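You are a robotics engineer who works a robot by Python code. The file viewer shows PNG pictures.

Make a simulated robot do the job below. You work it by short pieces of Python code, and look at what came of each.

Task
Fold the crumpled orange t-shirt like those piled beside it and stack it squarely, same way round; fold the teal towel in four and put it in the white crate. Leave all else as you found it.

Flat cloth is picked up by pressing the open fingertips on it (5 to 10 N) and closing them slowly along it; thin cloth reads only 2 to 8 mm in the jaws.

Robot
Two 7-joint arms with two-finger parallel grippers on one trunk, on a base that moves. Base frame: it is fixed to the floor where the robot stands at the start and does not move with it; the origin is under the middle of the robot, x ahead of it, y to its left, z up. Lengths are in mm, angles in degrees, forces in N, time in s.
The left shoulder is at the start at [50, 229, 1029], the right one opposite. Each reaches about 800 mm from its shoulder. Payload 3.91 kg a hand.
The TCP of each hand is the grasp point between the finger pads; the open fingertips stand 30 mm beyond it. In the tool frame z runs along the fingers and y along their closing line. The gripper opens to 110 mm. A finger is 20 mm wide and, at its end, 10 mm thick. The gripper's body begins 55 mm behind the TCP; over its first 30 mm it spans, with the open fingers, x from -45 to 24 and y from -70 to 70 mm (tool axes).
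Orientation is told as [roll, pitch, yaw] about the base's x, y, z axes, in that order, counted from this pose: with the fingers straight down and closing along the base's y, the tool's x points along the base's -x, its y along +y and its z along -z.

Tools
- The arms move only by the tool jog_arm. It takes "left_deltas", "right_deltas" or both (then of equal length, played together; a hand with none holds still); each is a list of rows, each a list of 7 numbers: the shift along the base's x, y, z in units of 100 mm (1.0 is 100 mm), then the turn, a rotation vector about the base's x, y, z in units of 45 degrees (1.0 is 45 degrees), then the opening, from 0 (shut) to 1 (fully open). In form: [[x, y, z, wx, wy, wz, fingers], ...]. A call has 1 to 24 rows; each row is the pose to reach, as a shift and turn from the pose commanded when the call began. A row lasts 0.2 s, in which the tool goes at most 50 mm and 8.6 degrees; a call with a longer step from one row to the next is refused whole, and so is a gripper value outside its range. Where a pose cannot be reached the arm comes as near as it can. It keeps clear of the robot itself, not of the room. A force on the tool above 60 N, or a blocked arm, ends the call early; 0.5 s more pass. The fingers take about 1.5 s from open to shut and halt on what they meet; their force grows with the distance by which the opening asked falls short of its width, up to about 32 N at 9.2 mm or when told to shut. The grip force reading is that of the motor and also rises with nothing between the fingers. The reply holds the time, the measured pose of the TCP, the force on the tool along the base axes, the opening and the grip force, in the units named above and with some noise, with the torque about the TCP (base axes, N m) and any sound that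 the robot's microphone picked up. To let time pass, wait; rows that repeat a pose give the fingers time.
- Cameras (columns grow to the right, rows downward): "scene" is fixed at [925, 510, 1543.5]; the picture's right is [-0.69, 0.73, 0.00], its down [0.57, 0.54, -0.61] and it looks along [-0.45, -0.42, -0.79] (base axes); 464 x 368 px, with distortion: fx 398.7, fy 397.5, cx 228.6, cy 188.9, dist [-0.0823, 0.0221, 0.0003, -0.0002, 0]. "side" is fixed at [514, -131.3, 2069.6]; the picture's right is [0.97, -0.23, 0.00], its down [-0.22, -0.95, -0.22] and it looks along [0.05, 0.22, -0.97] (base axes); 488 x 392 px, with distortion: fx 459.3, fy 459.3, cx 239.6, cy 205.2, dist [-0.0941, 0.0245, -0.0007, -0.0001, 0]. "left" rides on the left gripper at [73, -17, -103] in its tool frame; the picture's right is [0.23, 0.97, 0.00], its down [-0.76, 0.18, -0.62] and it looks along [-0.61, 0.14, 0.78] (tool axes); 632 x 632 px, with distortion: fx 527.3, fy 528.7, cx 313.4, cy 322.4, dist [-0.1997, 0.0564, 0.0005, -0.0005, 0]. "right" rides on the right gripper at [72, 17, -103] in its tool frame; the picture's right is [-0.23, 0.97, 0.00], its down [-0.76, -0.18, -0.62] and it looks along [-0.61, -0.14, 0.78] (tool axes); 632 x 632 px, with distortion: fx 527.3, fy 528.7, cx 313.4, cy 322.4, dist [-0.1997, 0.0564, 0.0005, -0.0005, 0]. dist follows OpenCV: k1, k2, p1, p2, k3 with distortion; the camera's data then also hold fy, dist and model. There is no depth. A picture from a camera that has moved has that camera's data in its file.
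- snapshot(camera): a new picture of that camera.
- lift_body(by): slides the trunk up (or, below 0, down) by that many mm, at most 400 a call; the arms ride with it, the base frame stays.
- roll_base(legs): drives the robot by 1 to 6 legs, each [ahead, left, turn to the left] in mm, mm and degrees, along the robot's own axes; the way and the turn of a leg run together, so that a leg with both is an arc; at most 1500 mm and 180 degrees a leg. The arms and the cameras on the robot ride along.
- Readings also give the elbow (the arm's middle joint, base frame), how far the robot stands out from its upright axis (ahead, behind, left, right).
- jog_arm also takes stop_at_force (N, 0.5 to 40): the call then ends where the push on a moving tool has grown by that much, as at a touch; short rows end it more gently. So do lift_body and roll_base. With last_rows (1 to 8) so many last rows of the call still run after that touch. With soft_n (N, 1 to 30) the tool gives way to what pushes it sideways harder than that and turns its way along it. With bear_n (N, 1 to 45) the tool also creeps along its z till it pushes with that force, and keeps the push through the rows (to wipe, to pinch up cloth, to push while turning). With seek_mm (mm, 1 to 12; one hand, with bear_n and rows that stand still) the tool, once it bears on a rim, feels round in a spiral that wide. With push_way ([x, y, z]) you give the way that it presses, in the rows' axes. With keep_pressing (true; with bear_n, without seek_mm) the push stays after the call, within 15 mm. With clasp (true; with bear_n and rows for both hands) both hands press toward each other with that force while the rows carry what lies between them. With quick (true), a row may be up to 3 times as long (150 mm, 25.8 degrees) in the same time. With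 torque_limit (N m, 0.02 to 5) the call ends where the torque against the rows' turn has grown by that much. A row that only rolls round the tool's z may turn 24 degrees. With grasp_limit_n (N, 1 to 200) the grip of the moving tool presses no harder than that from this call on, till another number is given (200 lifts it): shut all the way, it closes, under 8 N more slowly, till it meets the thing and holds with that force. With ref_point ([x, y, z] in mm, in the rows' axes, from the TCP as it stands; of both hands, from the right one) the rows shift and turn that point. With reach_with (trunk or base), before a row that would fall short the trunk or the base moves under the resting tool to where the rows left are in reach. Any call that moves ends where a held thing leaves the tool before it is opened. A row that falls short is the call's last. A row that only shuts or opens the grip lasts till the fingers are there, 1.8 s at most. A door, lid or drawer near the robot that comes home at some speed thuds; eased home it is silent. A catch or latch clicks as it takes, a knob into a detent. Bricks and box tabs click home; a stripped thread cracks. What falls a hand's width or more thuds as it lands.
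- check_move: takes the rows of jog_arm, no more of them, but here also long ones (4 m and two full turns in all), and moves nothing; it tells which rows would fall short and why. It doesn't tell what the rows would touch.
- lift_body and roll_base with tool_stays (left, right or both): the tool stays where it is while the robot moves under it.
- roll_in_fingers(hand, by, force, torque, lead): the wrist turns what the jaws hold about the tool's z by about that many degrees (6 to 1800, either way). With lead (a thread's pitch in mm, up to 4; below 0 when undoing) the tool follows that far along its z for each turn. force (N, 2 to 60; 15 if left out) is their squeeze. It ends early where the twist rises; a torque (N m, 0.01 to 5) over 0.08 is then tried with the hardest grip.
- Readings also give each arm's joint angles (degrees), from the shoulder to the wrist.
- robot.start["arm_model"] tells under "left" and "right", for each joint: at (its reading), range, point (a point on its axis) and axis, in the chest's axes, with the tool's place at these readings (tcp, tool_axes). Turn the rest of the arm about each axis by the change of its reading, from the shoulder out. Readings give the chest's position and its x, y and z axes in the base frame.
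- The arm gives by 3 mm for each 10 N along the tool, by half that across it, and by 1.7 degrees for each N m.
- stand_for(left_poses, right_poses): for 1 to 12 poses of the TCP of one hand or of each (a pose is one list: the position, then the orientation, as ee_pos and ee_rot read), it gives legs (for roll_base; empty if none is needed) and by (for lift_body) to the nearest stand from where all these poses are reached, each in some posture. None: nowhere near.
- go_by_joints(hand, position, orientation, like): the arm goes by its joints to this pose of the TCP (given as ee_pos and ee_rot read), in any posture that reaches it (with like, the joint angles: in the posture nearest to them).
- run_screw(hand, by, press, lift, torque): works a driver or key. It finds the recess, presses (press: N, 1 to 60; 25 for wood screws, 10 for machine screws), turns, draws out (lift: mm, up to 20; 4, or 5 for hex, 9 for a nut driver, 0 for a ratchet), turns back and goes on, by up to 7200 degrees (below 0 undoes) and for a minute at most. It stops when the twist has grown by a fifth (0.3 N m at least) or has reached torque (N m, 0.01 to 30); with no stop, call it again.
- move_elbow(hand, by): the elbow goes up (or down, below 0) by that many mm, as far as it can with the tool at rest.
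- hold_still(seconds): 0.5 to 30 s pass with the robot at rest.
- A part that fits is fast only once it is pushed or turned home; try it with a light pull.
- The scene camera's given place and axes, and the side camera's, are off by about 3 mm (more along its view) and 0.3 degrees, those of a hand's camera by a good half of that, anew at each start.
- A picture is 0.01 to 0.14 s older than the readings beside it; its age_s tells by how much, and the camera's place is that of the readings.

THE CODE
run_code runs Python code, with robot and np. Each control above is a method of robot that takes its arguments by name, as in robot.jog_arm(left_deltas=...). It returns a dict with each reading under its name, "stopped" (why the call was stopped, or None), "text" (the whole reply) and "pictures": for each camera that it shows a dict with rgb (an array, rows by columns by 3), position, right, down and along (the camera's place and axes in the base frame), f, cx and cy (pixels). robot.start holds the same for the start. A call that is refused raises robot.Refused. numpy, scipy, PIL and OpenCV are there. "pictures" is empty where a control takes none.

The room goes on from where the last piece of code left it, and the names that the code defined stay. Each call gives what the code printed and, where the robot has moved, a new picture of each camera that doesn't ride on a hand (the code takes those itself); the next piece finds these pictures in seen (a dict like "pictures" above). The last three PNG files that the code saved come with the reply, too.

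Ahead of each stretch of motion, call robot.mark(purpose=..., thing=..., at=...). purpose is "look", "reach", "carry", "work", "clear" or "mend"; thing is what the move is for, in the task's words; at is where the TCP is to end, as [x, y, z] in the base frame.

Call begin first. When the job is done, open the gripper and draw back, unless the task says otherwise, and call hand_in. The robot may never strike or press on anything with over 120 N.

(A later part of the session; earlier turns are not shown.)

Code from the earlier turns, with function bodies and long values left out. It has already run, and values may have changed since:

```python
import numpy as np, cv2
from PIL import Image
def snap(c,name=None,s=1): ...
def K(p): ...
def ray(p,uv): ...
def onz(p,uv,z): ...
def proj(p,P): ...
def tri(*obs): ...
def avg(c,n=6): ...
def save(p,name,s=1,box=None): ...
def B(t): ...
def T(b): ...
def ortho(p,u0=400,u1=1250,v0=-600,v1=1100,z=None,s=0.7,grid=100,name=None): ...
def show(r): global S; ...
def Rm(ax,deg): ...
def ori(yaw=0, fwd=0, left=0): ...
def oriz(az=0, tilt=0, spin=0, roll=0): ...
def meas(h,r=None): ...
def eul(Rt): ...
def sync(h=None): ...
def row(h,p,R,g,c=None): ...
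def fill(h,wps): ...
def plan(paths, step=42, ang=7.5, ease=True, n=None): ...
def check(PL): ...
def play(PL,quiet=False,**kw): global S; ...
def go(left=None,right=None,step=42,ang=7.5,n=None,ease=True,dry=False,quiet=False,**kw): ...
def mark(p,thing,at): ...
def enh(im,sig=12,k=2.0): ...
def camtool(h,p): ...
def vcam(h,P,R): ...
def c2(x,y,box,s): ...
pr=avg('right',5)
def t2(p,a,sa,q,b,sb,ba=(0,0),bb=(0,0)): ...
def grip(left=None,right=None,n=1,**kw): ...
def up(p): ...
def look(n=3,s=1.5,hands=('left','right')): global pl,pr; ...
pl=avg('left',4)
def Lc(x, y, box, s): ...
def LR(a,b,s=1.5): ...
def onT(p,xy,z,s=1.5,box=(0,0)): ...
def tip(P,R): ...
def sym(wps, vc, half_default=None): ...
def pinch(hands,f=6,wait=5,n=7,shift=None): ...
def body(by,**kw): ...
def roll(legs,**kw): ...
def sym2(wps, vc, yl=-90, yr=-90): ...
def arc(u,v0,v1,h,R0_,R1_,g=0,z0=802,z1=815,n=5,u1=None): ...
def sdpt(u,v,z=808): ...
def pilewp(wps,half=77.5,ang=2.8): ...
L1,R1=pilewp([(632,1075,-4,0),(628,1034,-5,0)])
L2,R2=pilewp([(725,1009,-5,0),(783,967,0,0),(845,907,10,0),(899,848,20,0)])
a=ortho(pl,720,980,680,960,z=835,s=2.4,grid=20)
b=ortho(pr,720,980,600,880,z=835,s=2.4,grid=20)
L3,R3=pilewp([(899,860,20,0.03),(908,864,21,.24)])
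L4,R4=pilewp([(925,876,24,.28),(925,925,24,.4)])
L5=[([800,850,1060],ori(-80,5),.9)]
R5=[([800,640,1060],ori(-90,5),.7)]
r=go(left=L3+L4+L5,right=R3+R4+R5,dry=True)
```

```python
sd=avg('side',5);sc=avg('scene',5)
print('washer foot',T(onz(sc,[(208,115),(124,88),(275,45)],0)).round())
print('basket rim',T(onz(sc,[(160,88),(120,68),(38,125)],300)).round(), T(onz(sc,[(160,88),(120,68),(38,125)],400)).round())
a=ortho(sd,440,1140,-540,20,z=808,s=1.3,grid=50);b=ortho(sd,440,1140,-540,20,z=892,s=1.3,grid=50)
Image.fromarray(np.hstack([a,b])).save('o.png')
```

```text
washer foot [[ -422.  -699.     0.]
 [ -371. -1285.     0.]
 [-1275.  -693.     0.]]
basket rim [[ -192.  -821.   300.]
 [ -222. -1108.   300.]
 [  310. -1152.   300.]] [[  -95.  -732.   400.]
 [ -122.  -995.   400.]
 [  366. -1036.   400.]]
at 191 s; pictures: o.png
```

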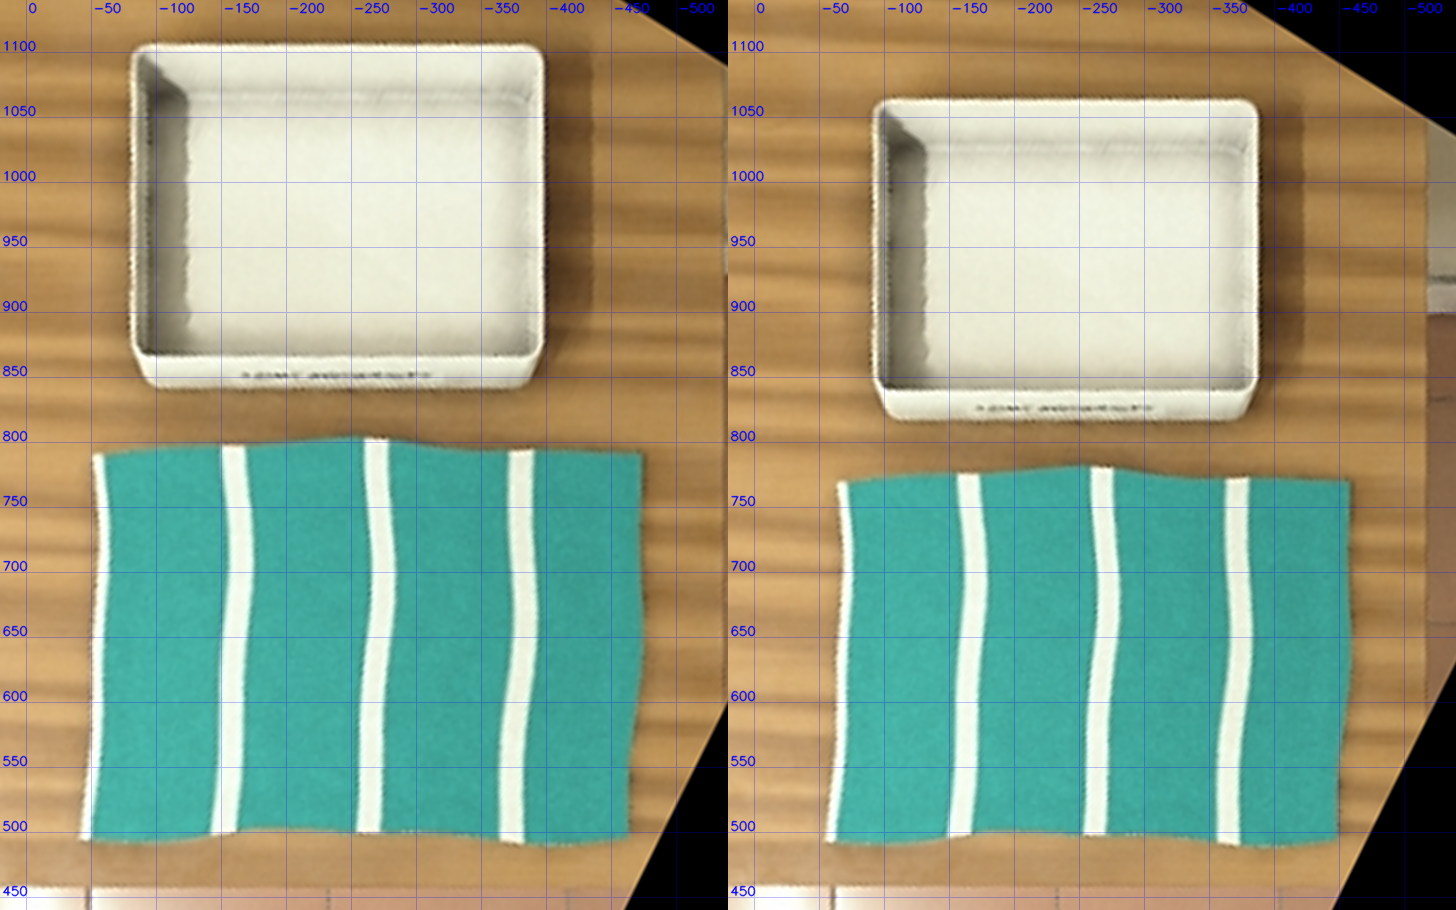

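```python
mark('reach','teal towel',[715,928,1045])
go(left=[([715,928,1045],ori(-90,0),.6)],right=[([715,557,1045],ori(-90,0),.6)])
look(4,hands=['left'])
ortho(pl,620,980,650,960,z=850,s=2.6,grid=20,name='o.png')
```

```text
t 192.8 stopped None base [62.9, 776.2, 13.2] chest z 1139.3
  left T [ 715.5  928.4 1045.2] rot [-0.1, -0.3, -77.1] F [-0.1 -0.6  0.5] w 66.1 g 0.2 elb [ 526. 1157. 1188.] q [101, 41, -88, 94, 99, -98, -36]
  right T [ 714.6  556.7 1045.2] rot [0.2, 0.0, -77.0] F [ 0.1 -0.3 -0.1] w 65.0 g 0.0 elb [ 521.  326. 1224.] q [111, 40, -101, 95, -74, 91, -36]
at 193 s; pictures: scene, side, L.png, o.png
```

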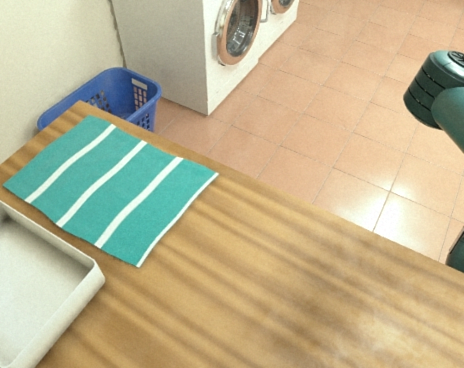

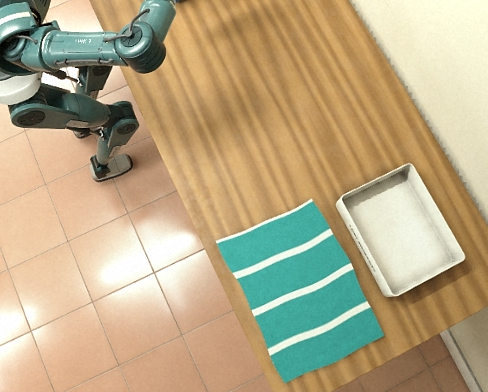

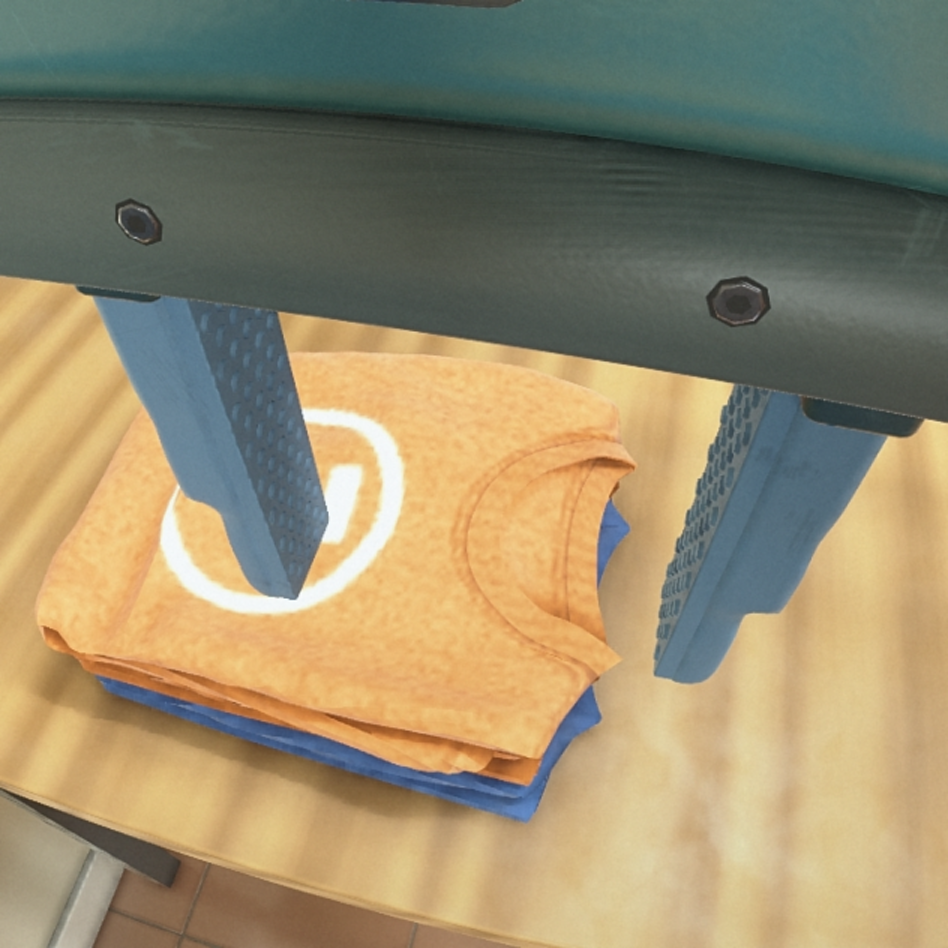

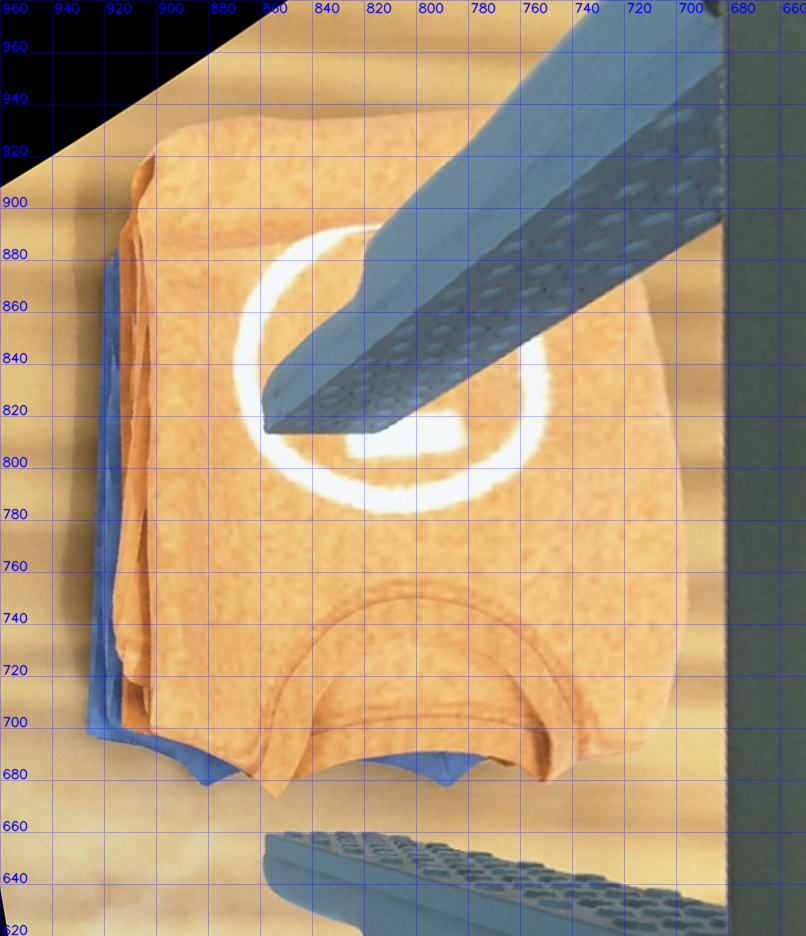

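```python
mark('reach','teal towel',[689,-60,1045])
roll([[-33,-988,0]])
print(T([*S['robot x, y, heading'][:2],0]))
Rp=ori(-90,1.5)
Lw=[(tip([512,-68,870],Rp),Rp,.38)];Rw=[(tip([512,-438,870],Rp),Rp,.38)]
r=go(left=Lw+[(tip([505,-68,802],Rp),)],right=Rw+[(tip([505,-438,802],Rp),)],dry=True)
if 'every row' in r['text']:
    mark('reach','teal towel',Lw[0][0])
    go(left=Lw,right=Rw)
    look(3)
    a=ortho(pl,450,610,-180,-20,z=802,s=4,grid=20);b=ortho(pr,450,610,-520,-360,z=802,s=4,grid=20)
    Image.fromarray(np.hstack([a,b])).save('o.png')
```

```text
t 201.9 stopped None base [264.0, -225.1, 13.4] chest z 1139.3
  left T [ 689.1  -84.8 1045.1] rot [-0.1, -0.2, -76.8] F [-0.3 -0.5  0.9] w 66.1 g 0.1 elb [ 498.  144. 1187.] q [101, 41, -88, 94, 99, -98, -36]
  right T [ 690.9 -455.4 1045.1] rot [0.2, 0.1, -76.7] F [-0.1 -0.2  0. ] w 65.0 g 0.1 elb [ 499. -687. 1224.] q [111, 40, -101, 95, -74, 91, -36]
[ 207.56886272 -277.99492303    0.        ]
9 rows: every row is in reach
t 203.8 stopped None base [264.0, -225.0, 13.4] chest z 1139.3
  left T [511.1 -67.6 900.2] rot [1.6, -0.3, -77.2] F [-0.2 -0.6  0.4] w 41.0 g 0.0 elb [ 418.  220. 1125.] q [86, 62, -98, 139, 79, -83, -13]
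  right T [ 510.4 -437.2  900.2] rot [1.6, 0.3, -77.1] F [ 0.3 -0.4  0.1] w 43.7 g 0.0 elb [ 477. -728. 1167.] q [99, 50, -112, 138, -99, 75, -2]
at 204 s; pictures: scene, side, L.png, R.png, o.png
```

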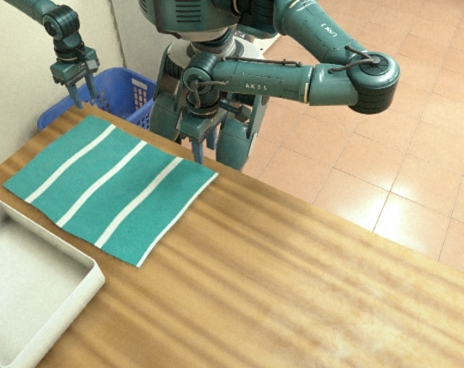

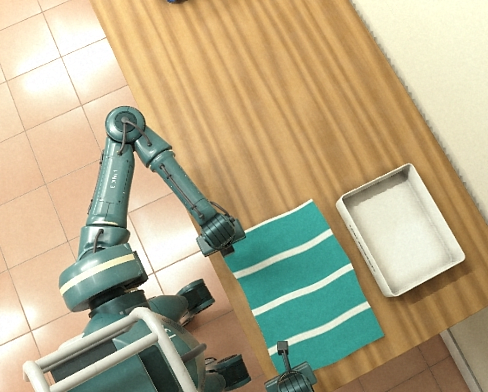

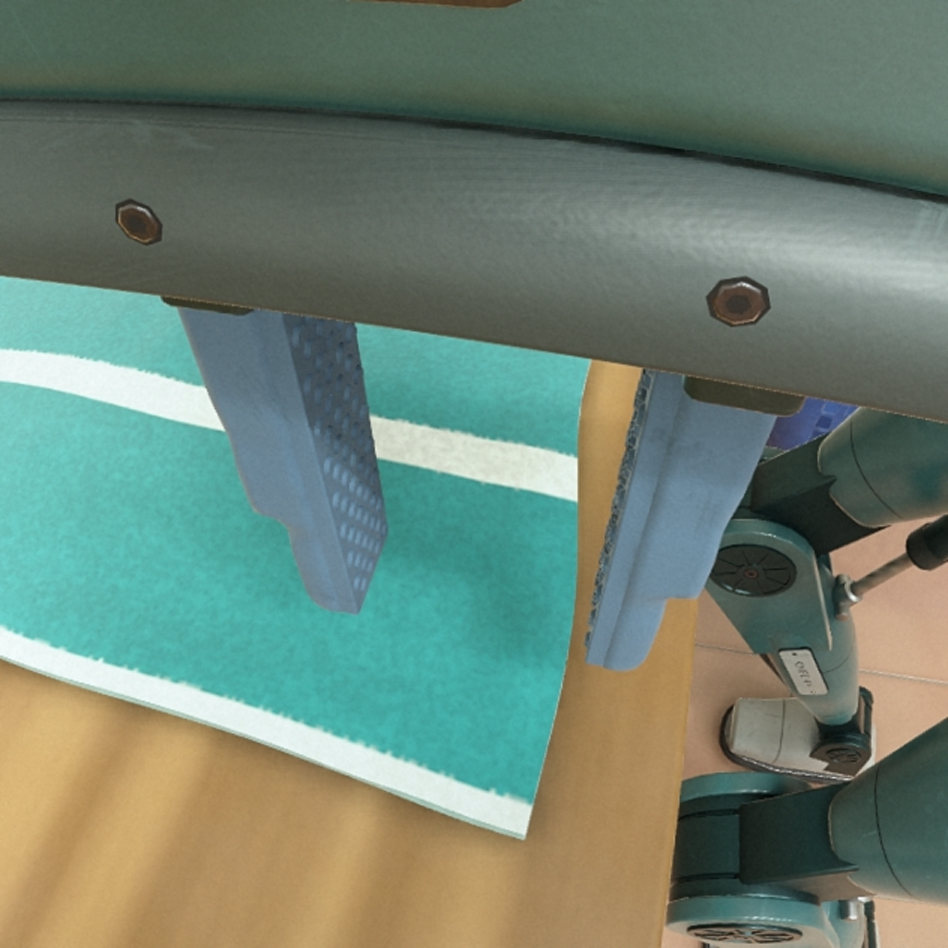

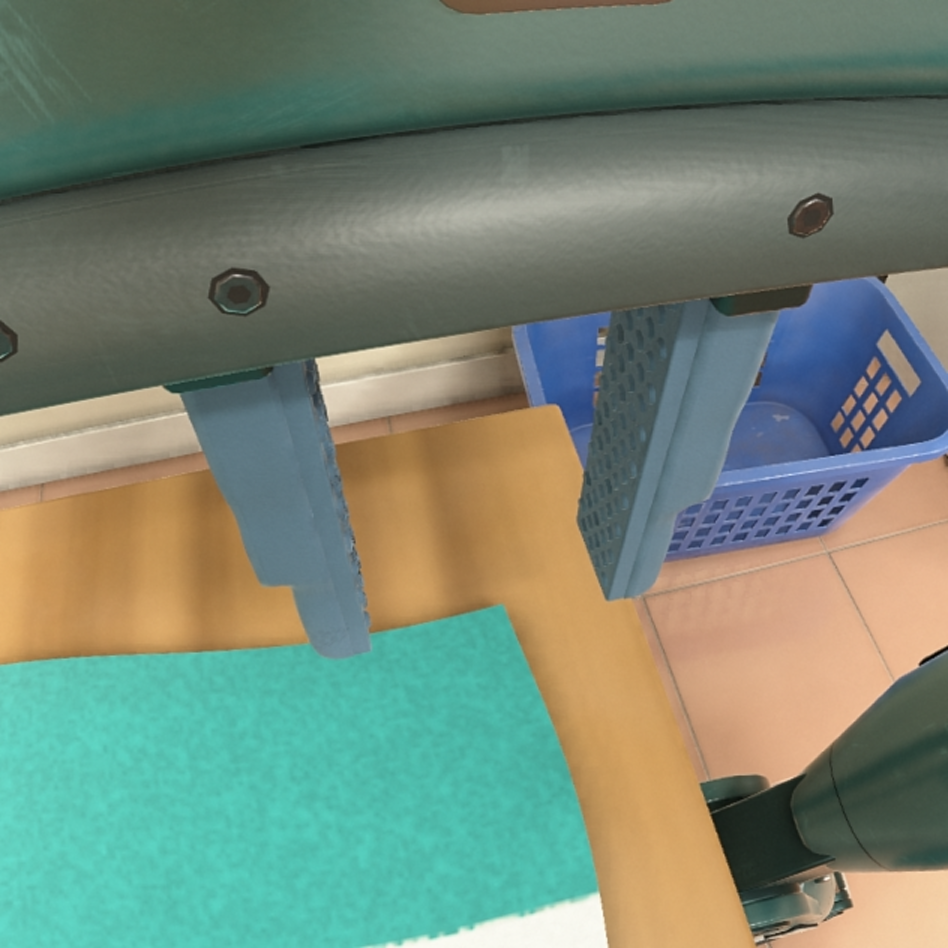

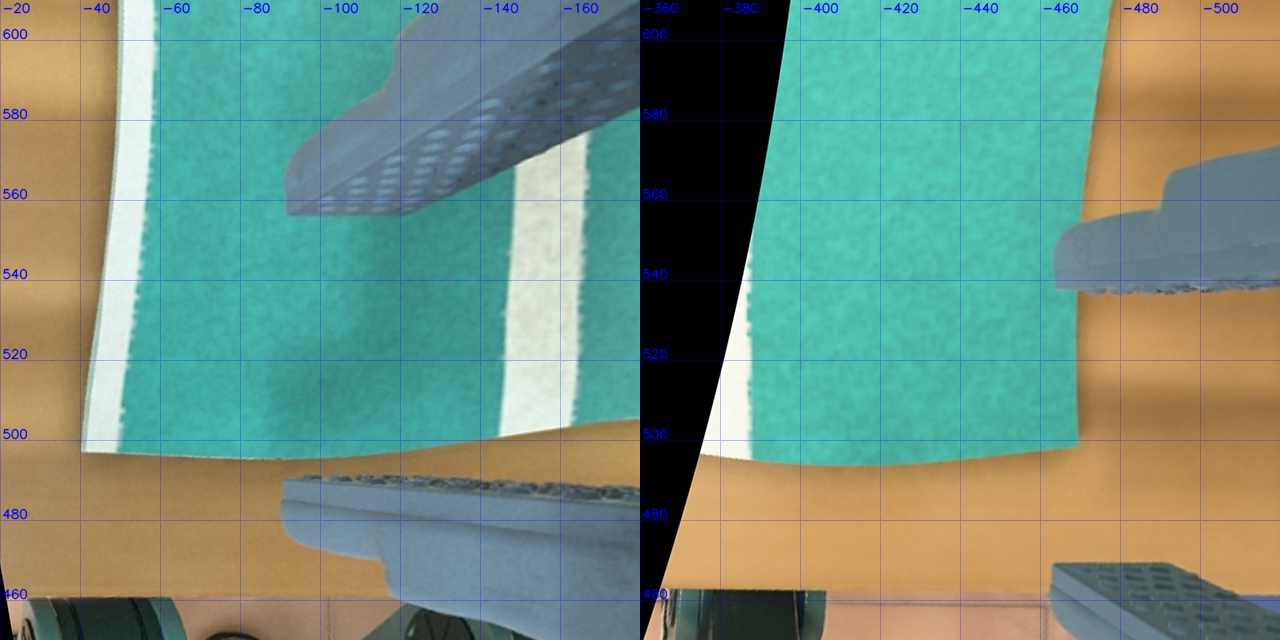

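```python
Rp=ori(-90,1)
go(left=[(tip([517,-68,807],Rp),Rp,.3)],right=[(tip([517,-441,807],Rp),Rp,.3)],quiet=True)
pinch(['left','right'],f=7,wait=3,n=5,shift={'right':[13,0,0],'left':[13,0,0]})
look(2)
```

```text
t 207.2 stopped None base [264.0, -225.0, 13.4] chest z 1142.3
  left T [528.5 -67.5 832.2] rot [0.9, -0.3, -77.4] F [-2.1 -1.   6.9] w 7.6 g 3.6 elb [ 430.  209. 1097.] q [77, 58, -102, 130, 68, -76, -16]
  right T [ 528.8 -440.3  832.7] rot [0.8, -0.2, -77.0] F [-1.9  0.2  5.9] w 3.0 g 21.3 elb [ 490. -716. 1135.] q [90, 47, -117, 129, -108, 69, -4]
at 207 s; pictures: scene, side, L.png, R.png
```

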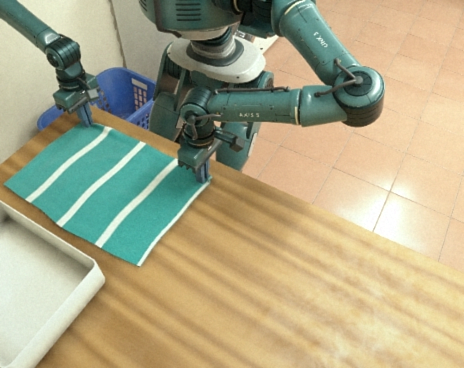

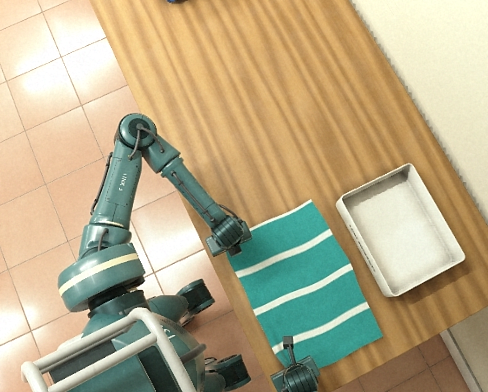

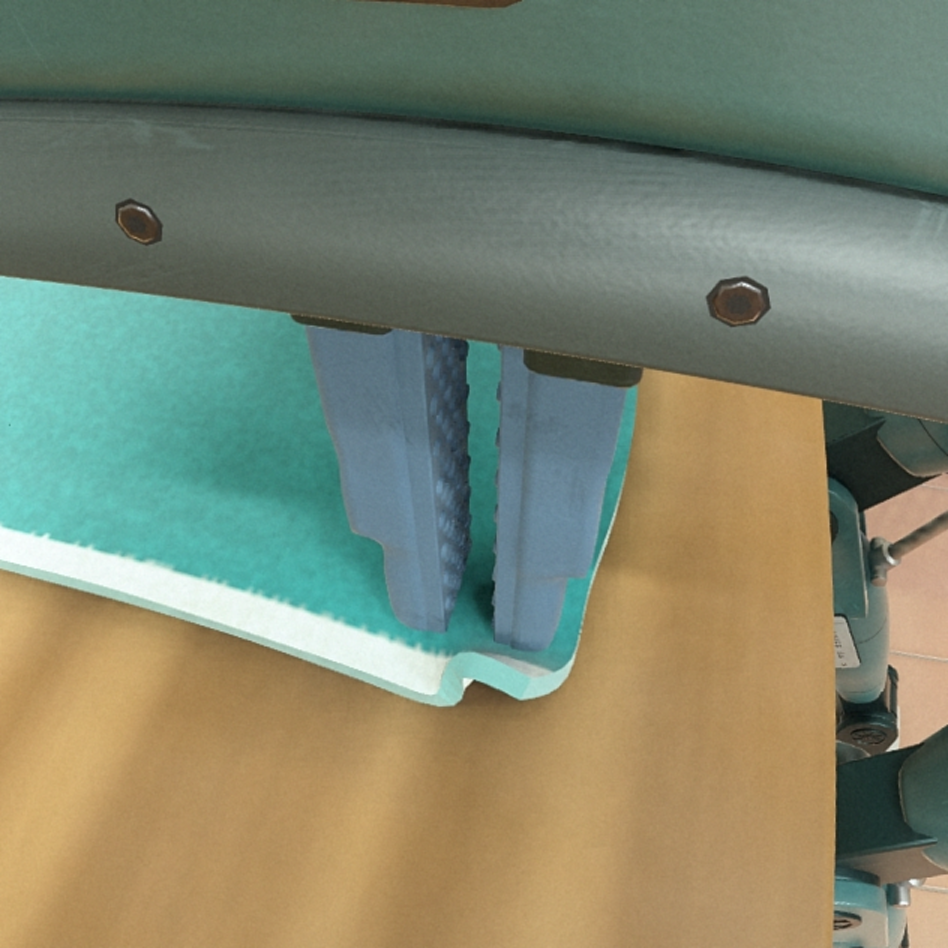

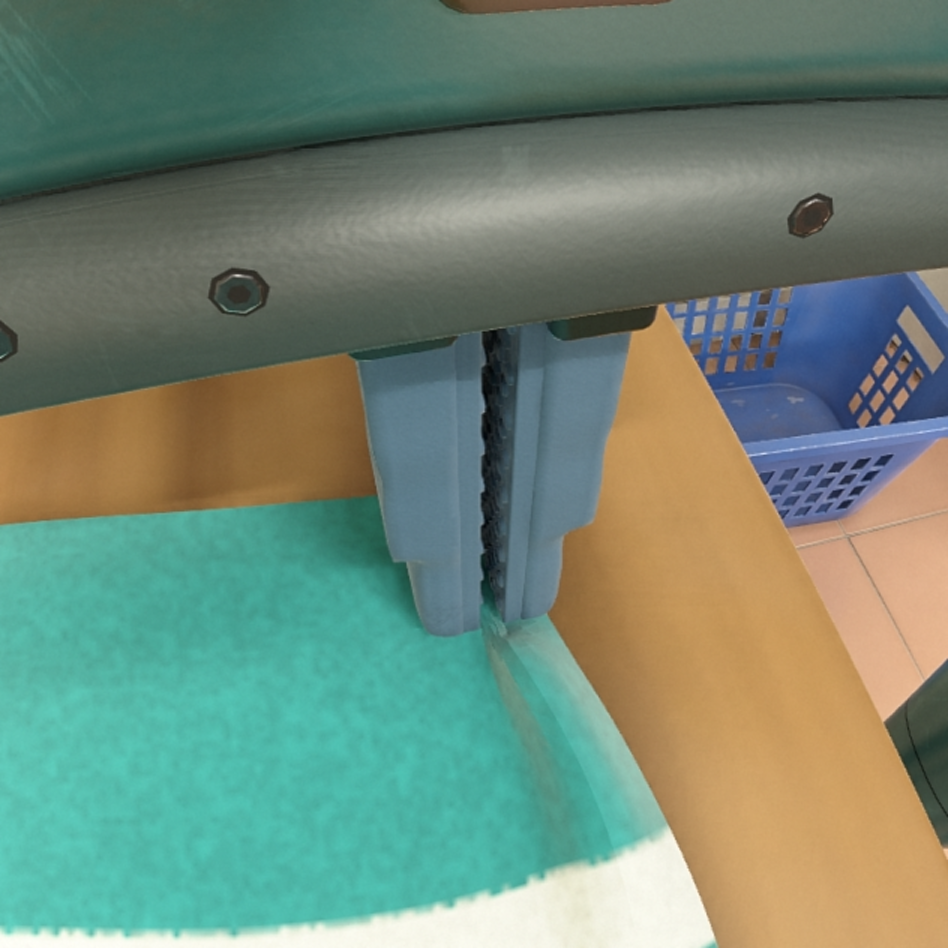

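```python
mark('work','teal towel',[528,-68,865])
go(left=[(tip([528,-68,835],Rp),Rp,0)],right=[(tip([528,-441,835],Rp),Rp,0)],n=3,ease=False)
look(2)
```

```text
!! left off 4.5 0.4
!! right off 4.8 0.3
["left joints allow a turn about the tool's z of: [160.0, -190.0]", "right joints allow a turn about the tool's z of: [180.0, -170.0]", 'stops so far: 1', 'stopped in row 3 (left hand): the held thing left the tool; the commanded pose is now the measured one']
t 208.1 stopped stopped in row 3 (left hand): the held thing left the tool; the commanded pose is now the measured one base [264.0, -225.0, 13.4] chest z 1142.1
  left T [528.3 -68.1 860.6] rot [1.1, 0.3, -76.9] F [-0.5 -0.6  0.6] w 0.0 g 16.9 elb [ 429.  210. 1108.] q [80, 59, -100, 132, 72, -80, -15]
  right T [ 528.2 -441.7  860.3] rot [1.3, 0.1, -77.1] F [ 0.2 -0.  -0.1] w 2.7 g 20.4 elb [ 483. -723. 1148.] q [94, 49, -115, 132, -105, 72, -4]
at 208 s; pictures: scene, side, L.png, R.png
```

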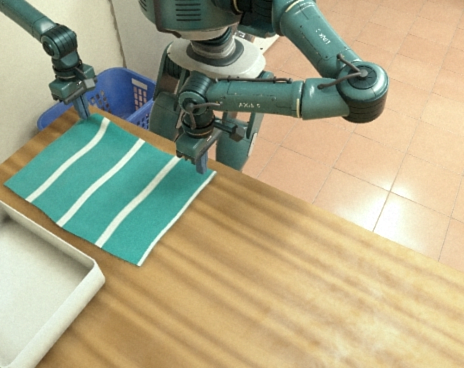

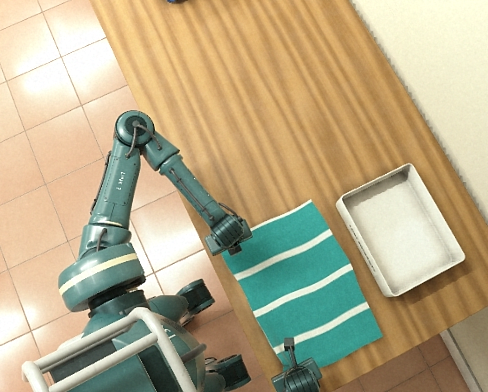

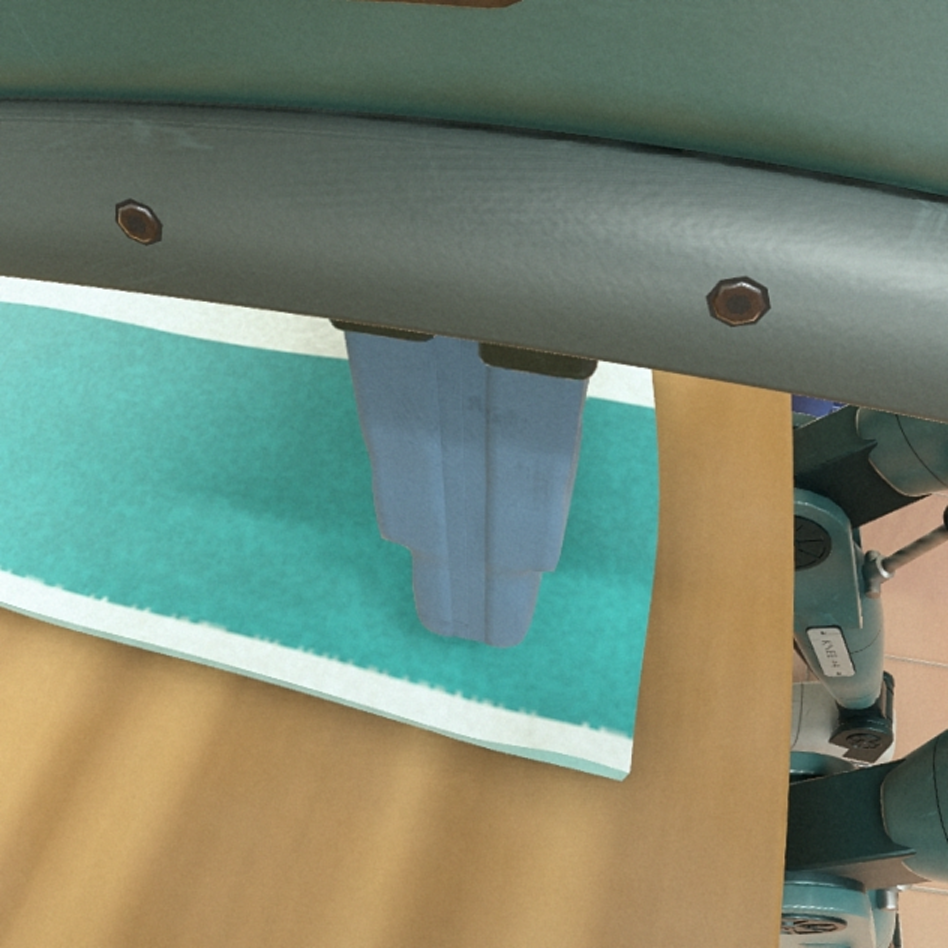

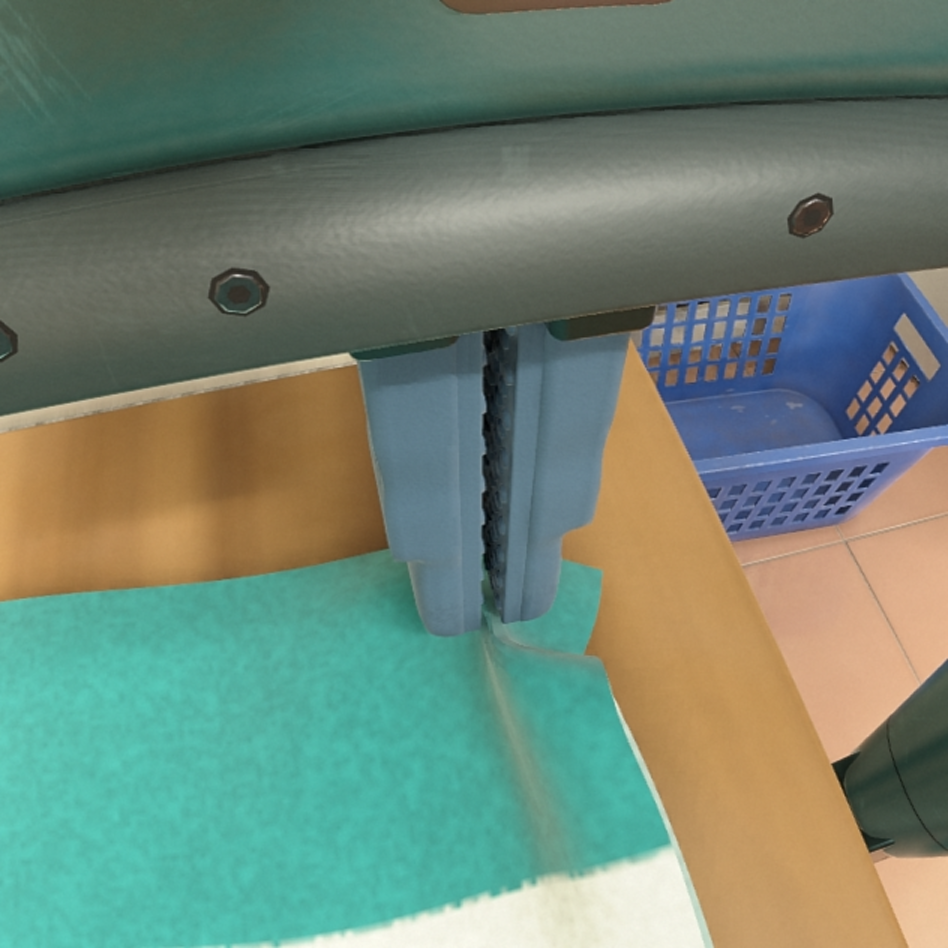

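```python
Rp=ori(-90,2.5)
mark('mend','teal towel',[516,-66,836])
go(left=[(tip([517,-66,822],Rp),Rp,.52)],right=[(tip([517,-443,822],Rp),Rp,.52)],n=5,ease=False,quiet=True)
look(2)
a=ortho(pl,450,610,-180,-20,z=803,s=4,grid=20);b=ortho(pr,450,610,-520,-360,z=803,s=4,grid=20)
Image.fromarray(np.hstack([a,b])).save('o.png');show(S)
```

```text
t 209.5 stopped None base [264.0, -225.0, 13.4] chest z 1142.1
  left T [516.1 -65.7 851.9] rot [2.3, -0.2, -77.4] F [-0.  -0.5  0.3] w 57.0 g 0.1 elb [ 420.  215. 1104.] q [78, 61, -101, 135, 68, -79, -14]
  right T [ 516.2 -443.3  852.4] rot [2.2, 0.2, -77.2] F [ 0.2 -0.1  0.3] w 57.4 g 0.2 elb [ 480. -726. 1142.] q [92, 49, -116, 134, -109, 72, -1]
at 209 s; pictures: scene, side, L.png, R.png, o.png
```

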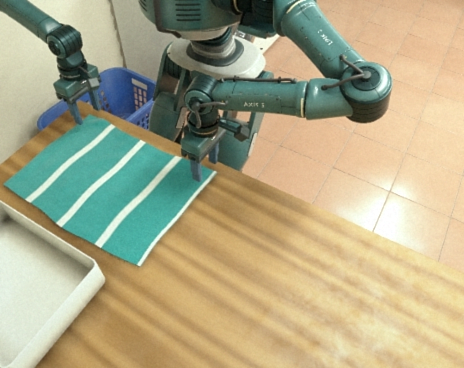

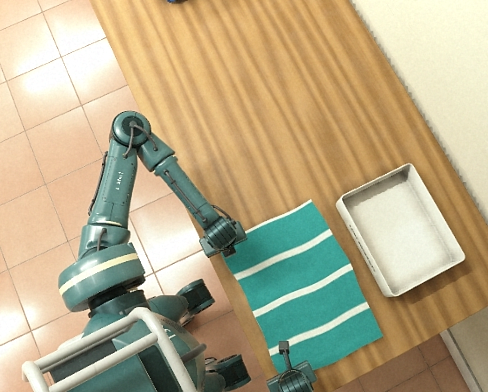

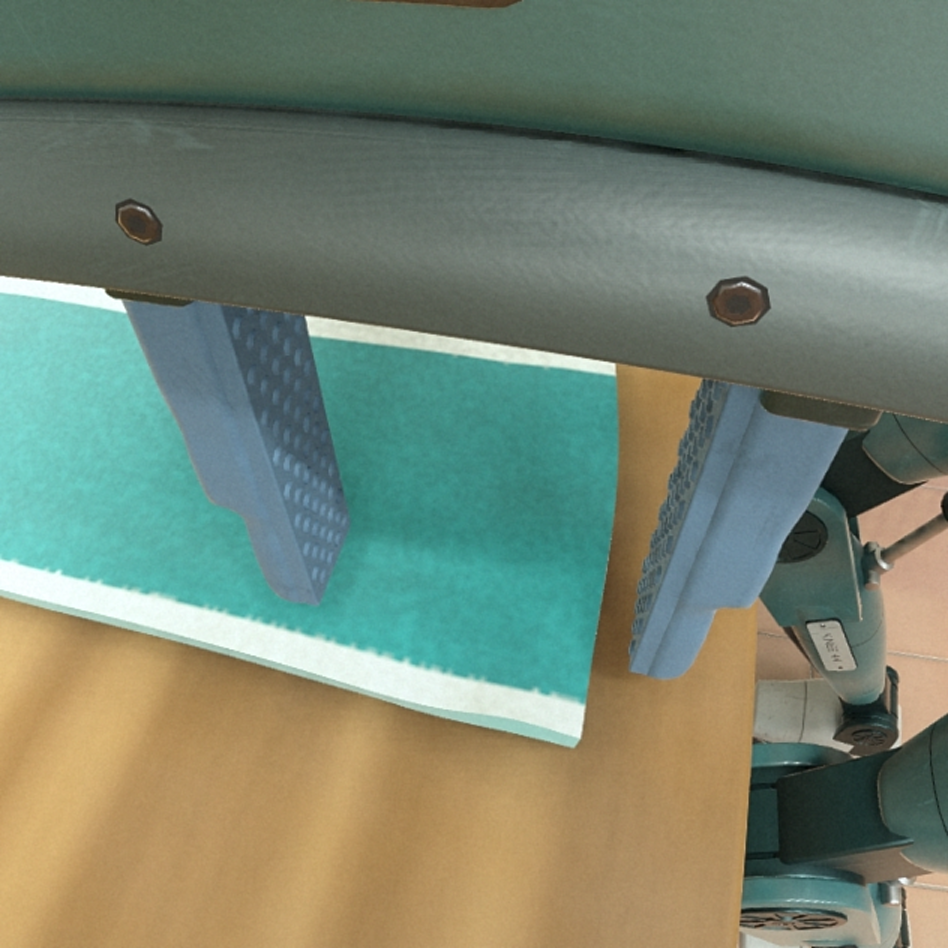

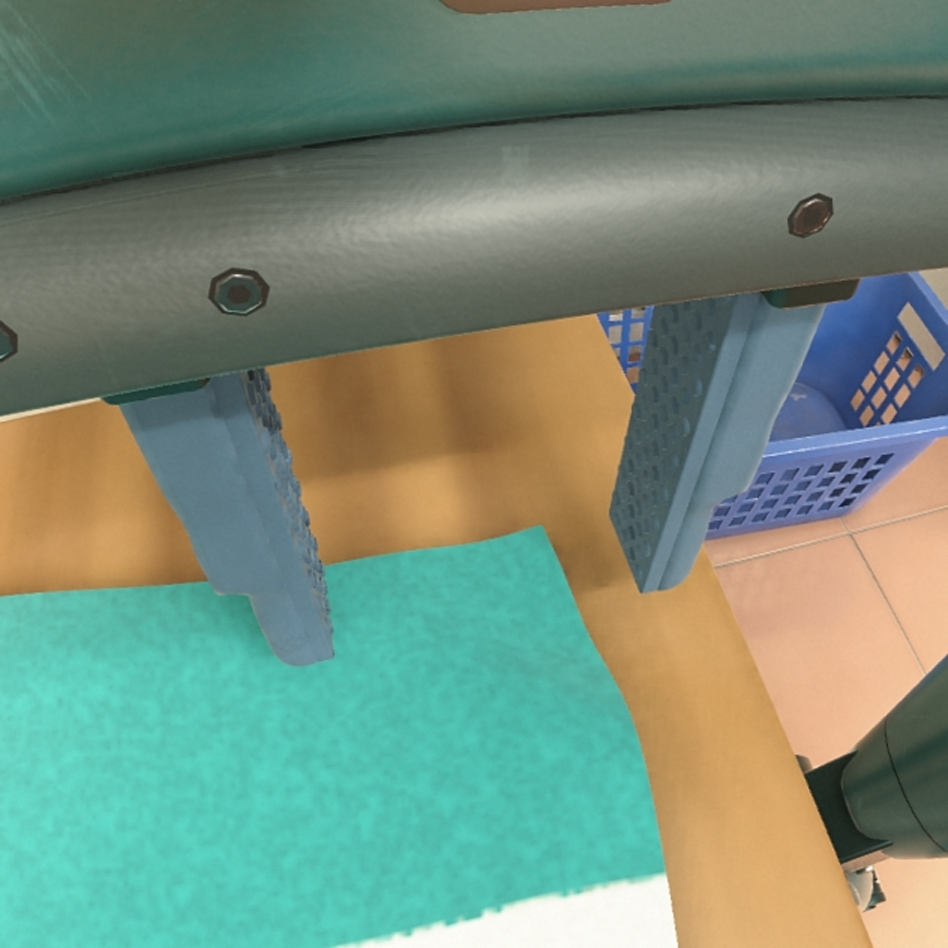

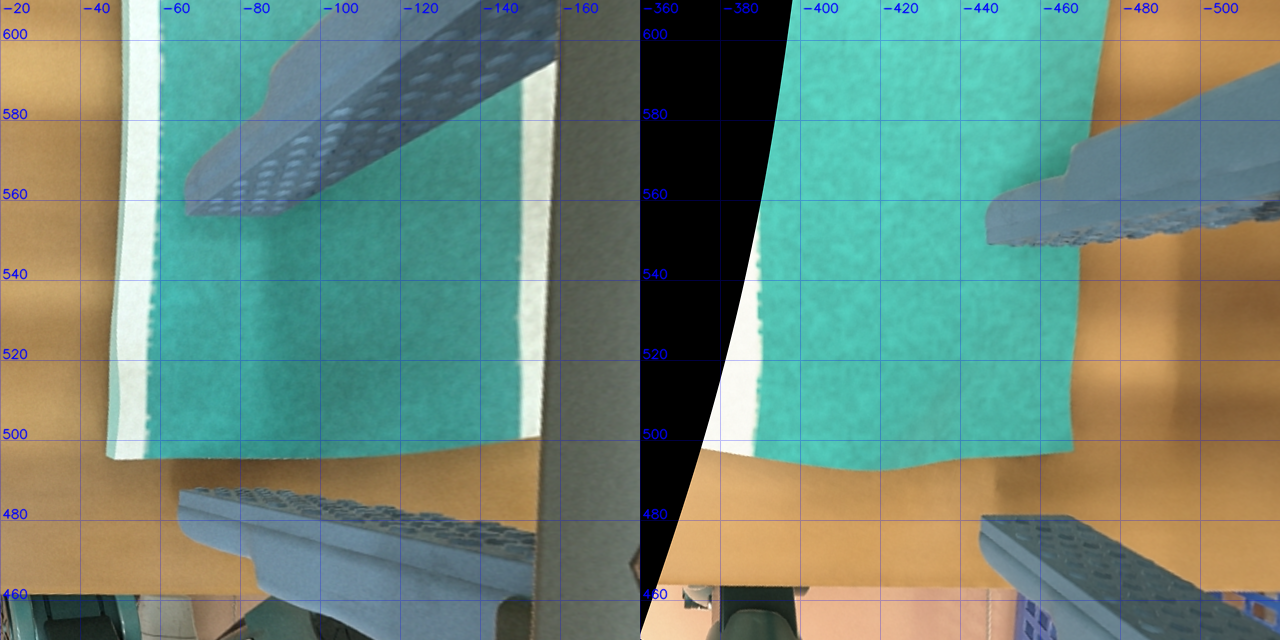

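```python
go(left=[(tip([518,-69,807],Rp),Rp,.52)],right=[(tip([518,-445,807],Rp),Rp,.52)],quiet=True)
pinch(['left','right'],f=6,wait=3,n=7,shift={'right':[20,0,0],'left':[20,0,0]})
look(2)
```

```text
t 212.7 stopped None base [264.0, -225.0, 13.4] chest z 1142.2
  left T [536.1 -69.7 831.3] rot [2.6, 0.2, -77.4] F [-1.9 -0.6  5.5] w 8.0 g 20.7 elb [ 433.  205. 1094.] q [76, 57, -101, 129, 66, -77, -15]
  right T [ 535.8 -444.2  831.7] rot [2.5, -0.3, -77.1] F [-1.7  0.2  6.1] w 9.1 g 31.0 elb [ 486. -720. 1132.] q [90, 48, -117, 129, -111, 70, -4]
at 213 s; pictures: scene, side, L.png, R.png
```

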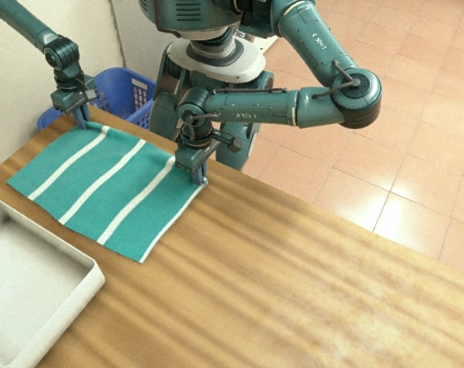

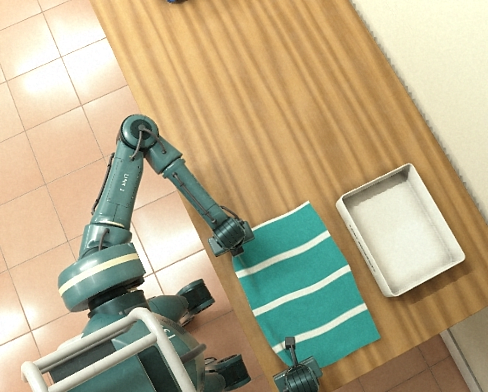

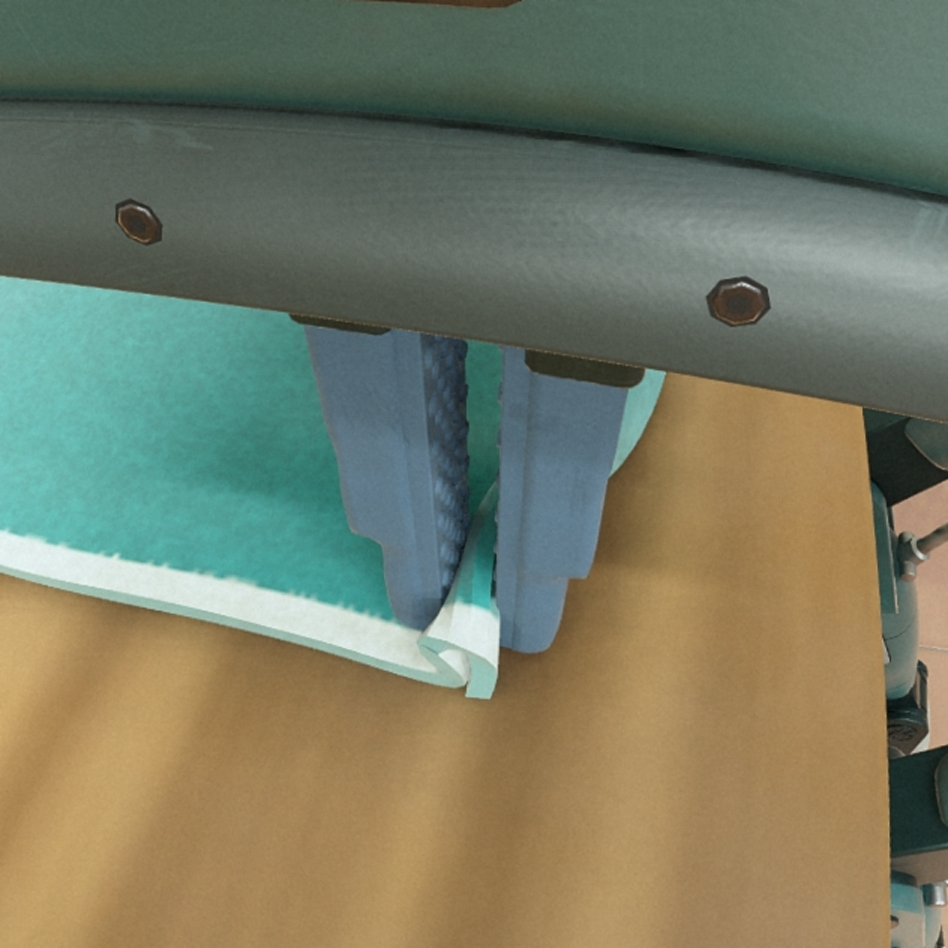

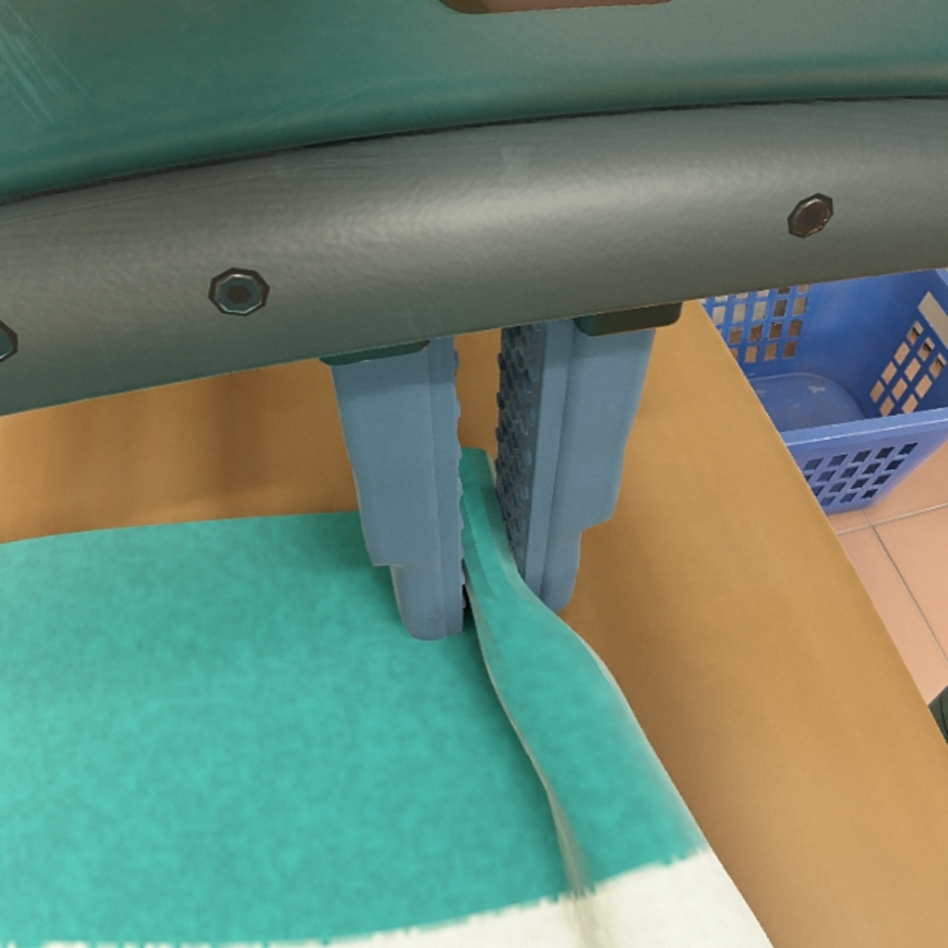

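```python
Lw,Rw=sym2([(537,188.5,840,0,0),(545,188.5,905,-3,0)],-257)
mark('work','teal towel',Lw[-1][0])
go(left=Lw,right=Rw,step=24)
sd=avg('side',3);ortho(sd,460,860,-520,0,z=808,s=2,grid=20,name='o.png');look(2)
```

```text
t 214.4 stopped None base [264.0, -225.0, 13.4] chest z 1141.9
  left T [547.6 -67.7 933.1] rot [-2.9, -0.3, -77.1] F [-0.3 -0.8  0.3] w 6.5 g 15.9 elb [ 436.  209. 1132.] q [87, 58, -91, 129, 90, -89, -20]
  right T [ 547.3 -445.6  933.1] rot [-2.9, 0.2, -77.4] F [ 0.1 -0.  -0.1] w 8.7 g 29.6 elb [ 473. -729. 1181.] q [102, 50, -108, 129, -86, 79, -13]
at 215 s; pictures: scene, side, o.png, L.png, R.png
```

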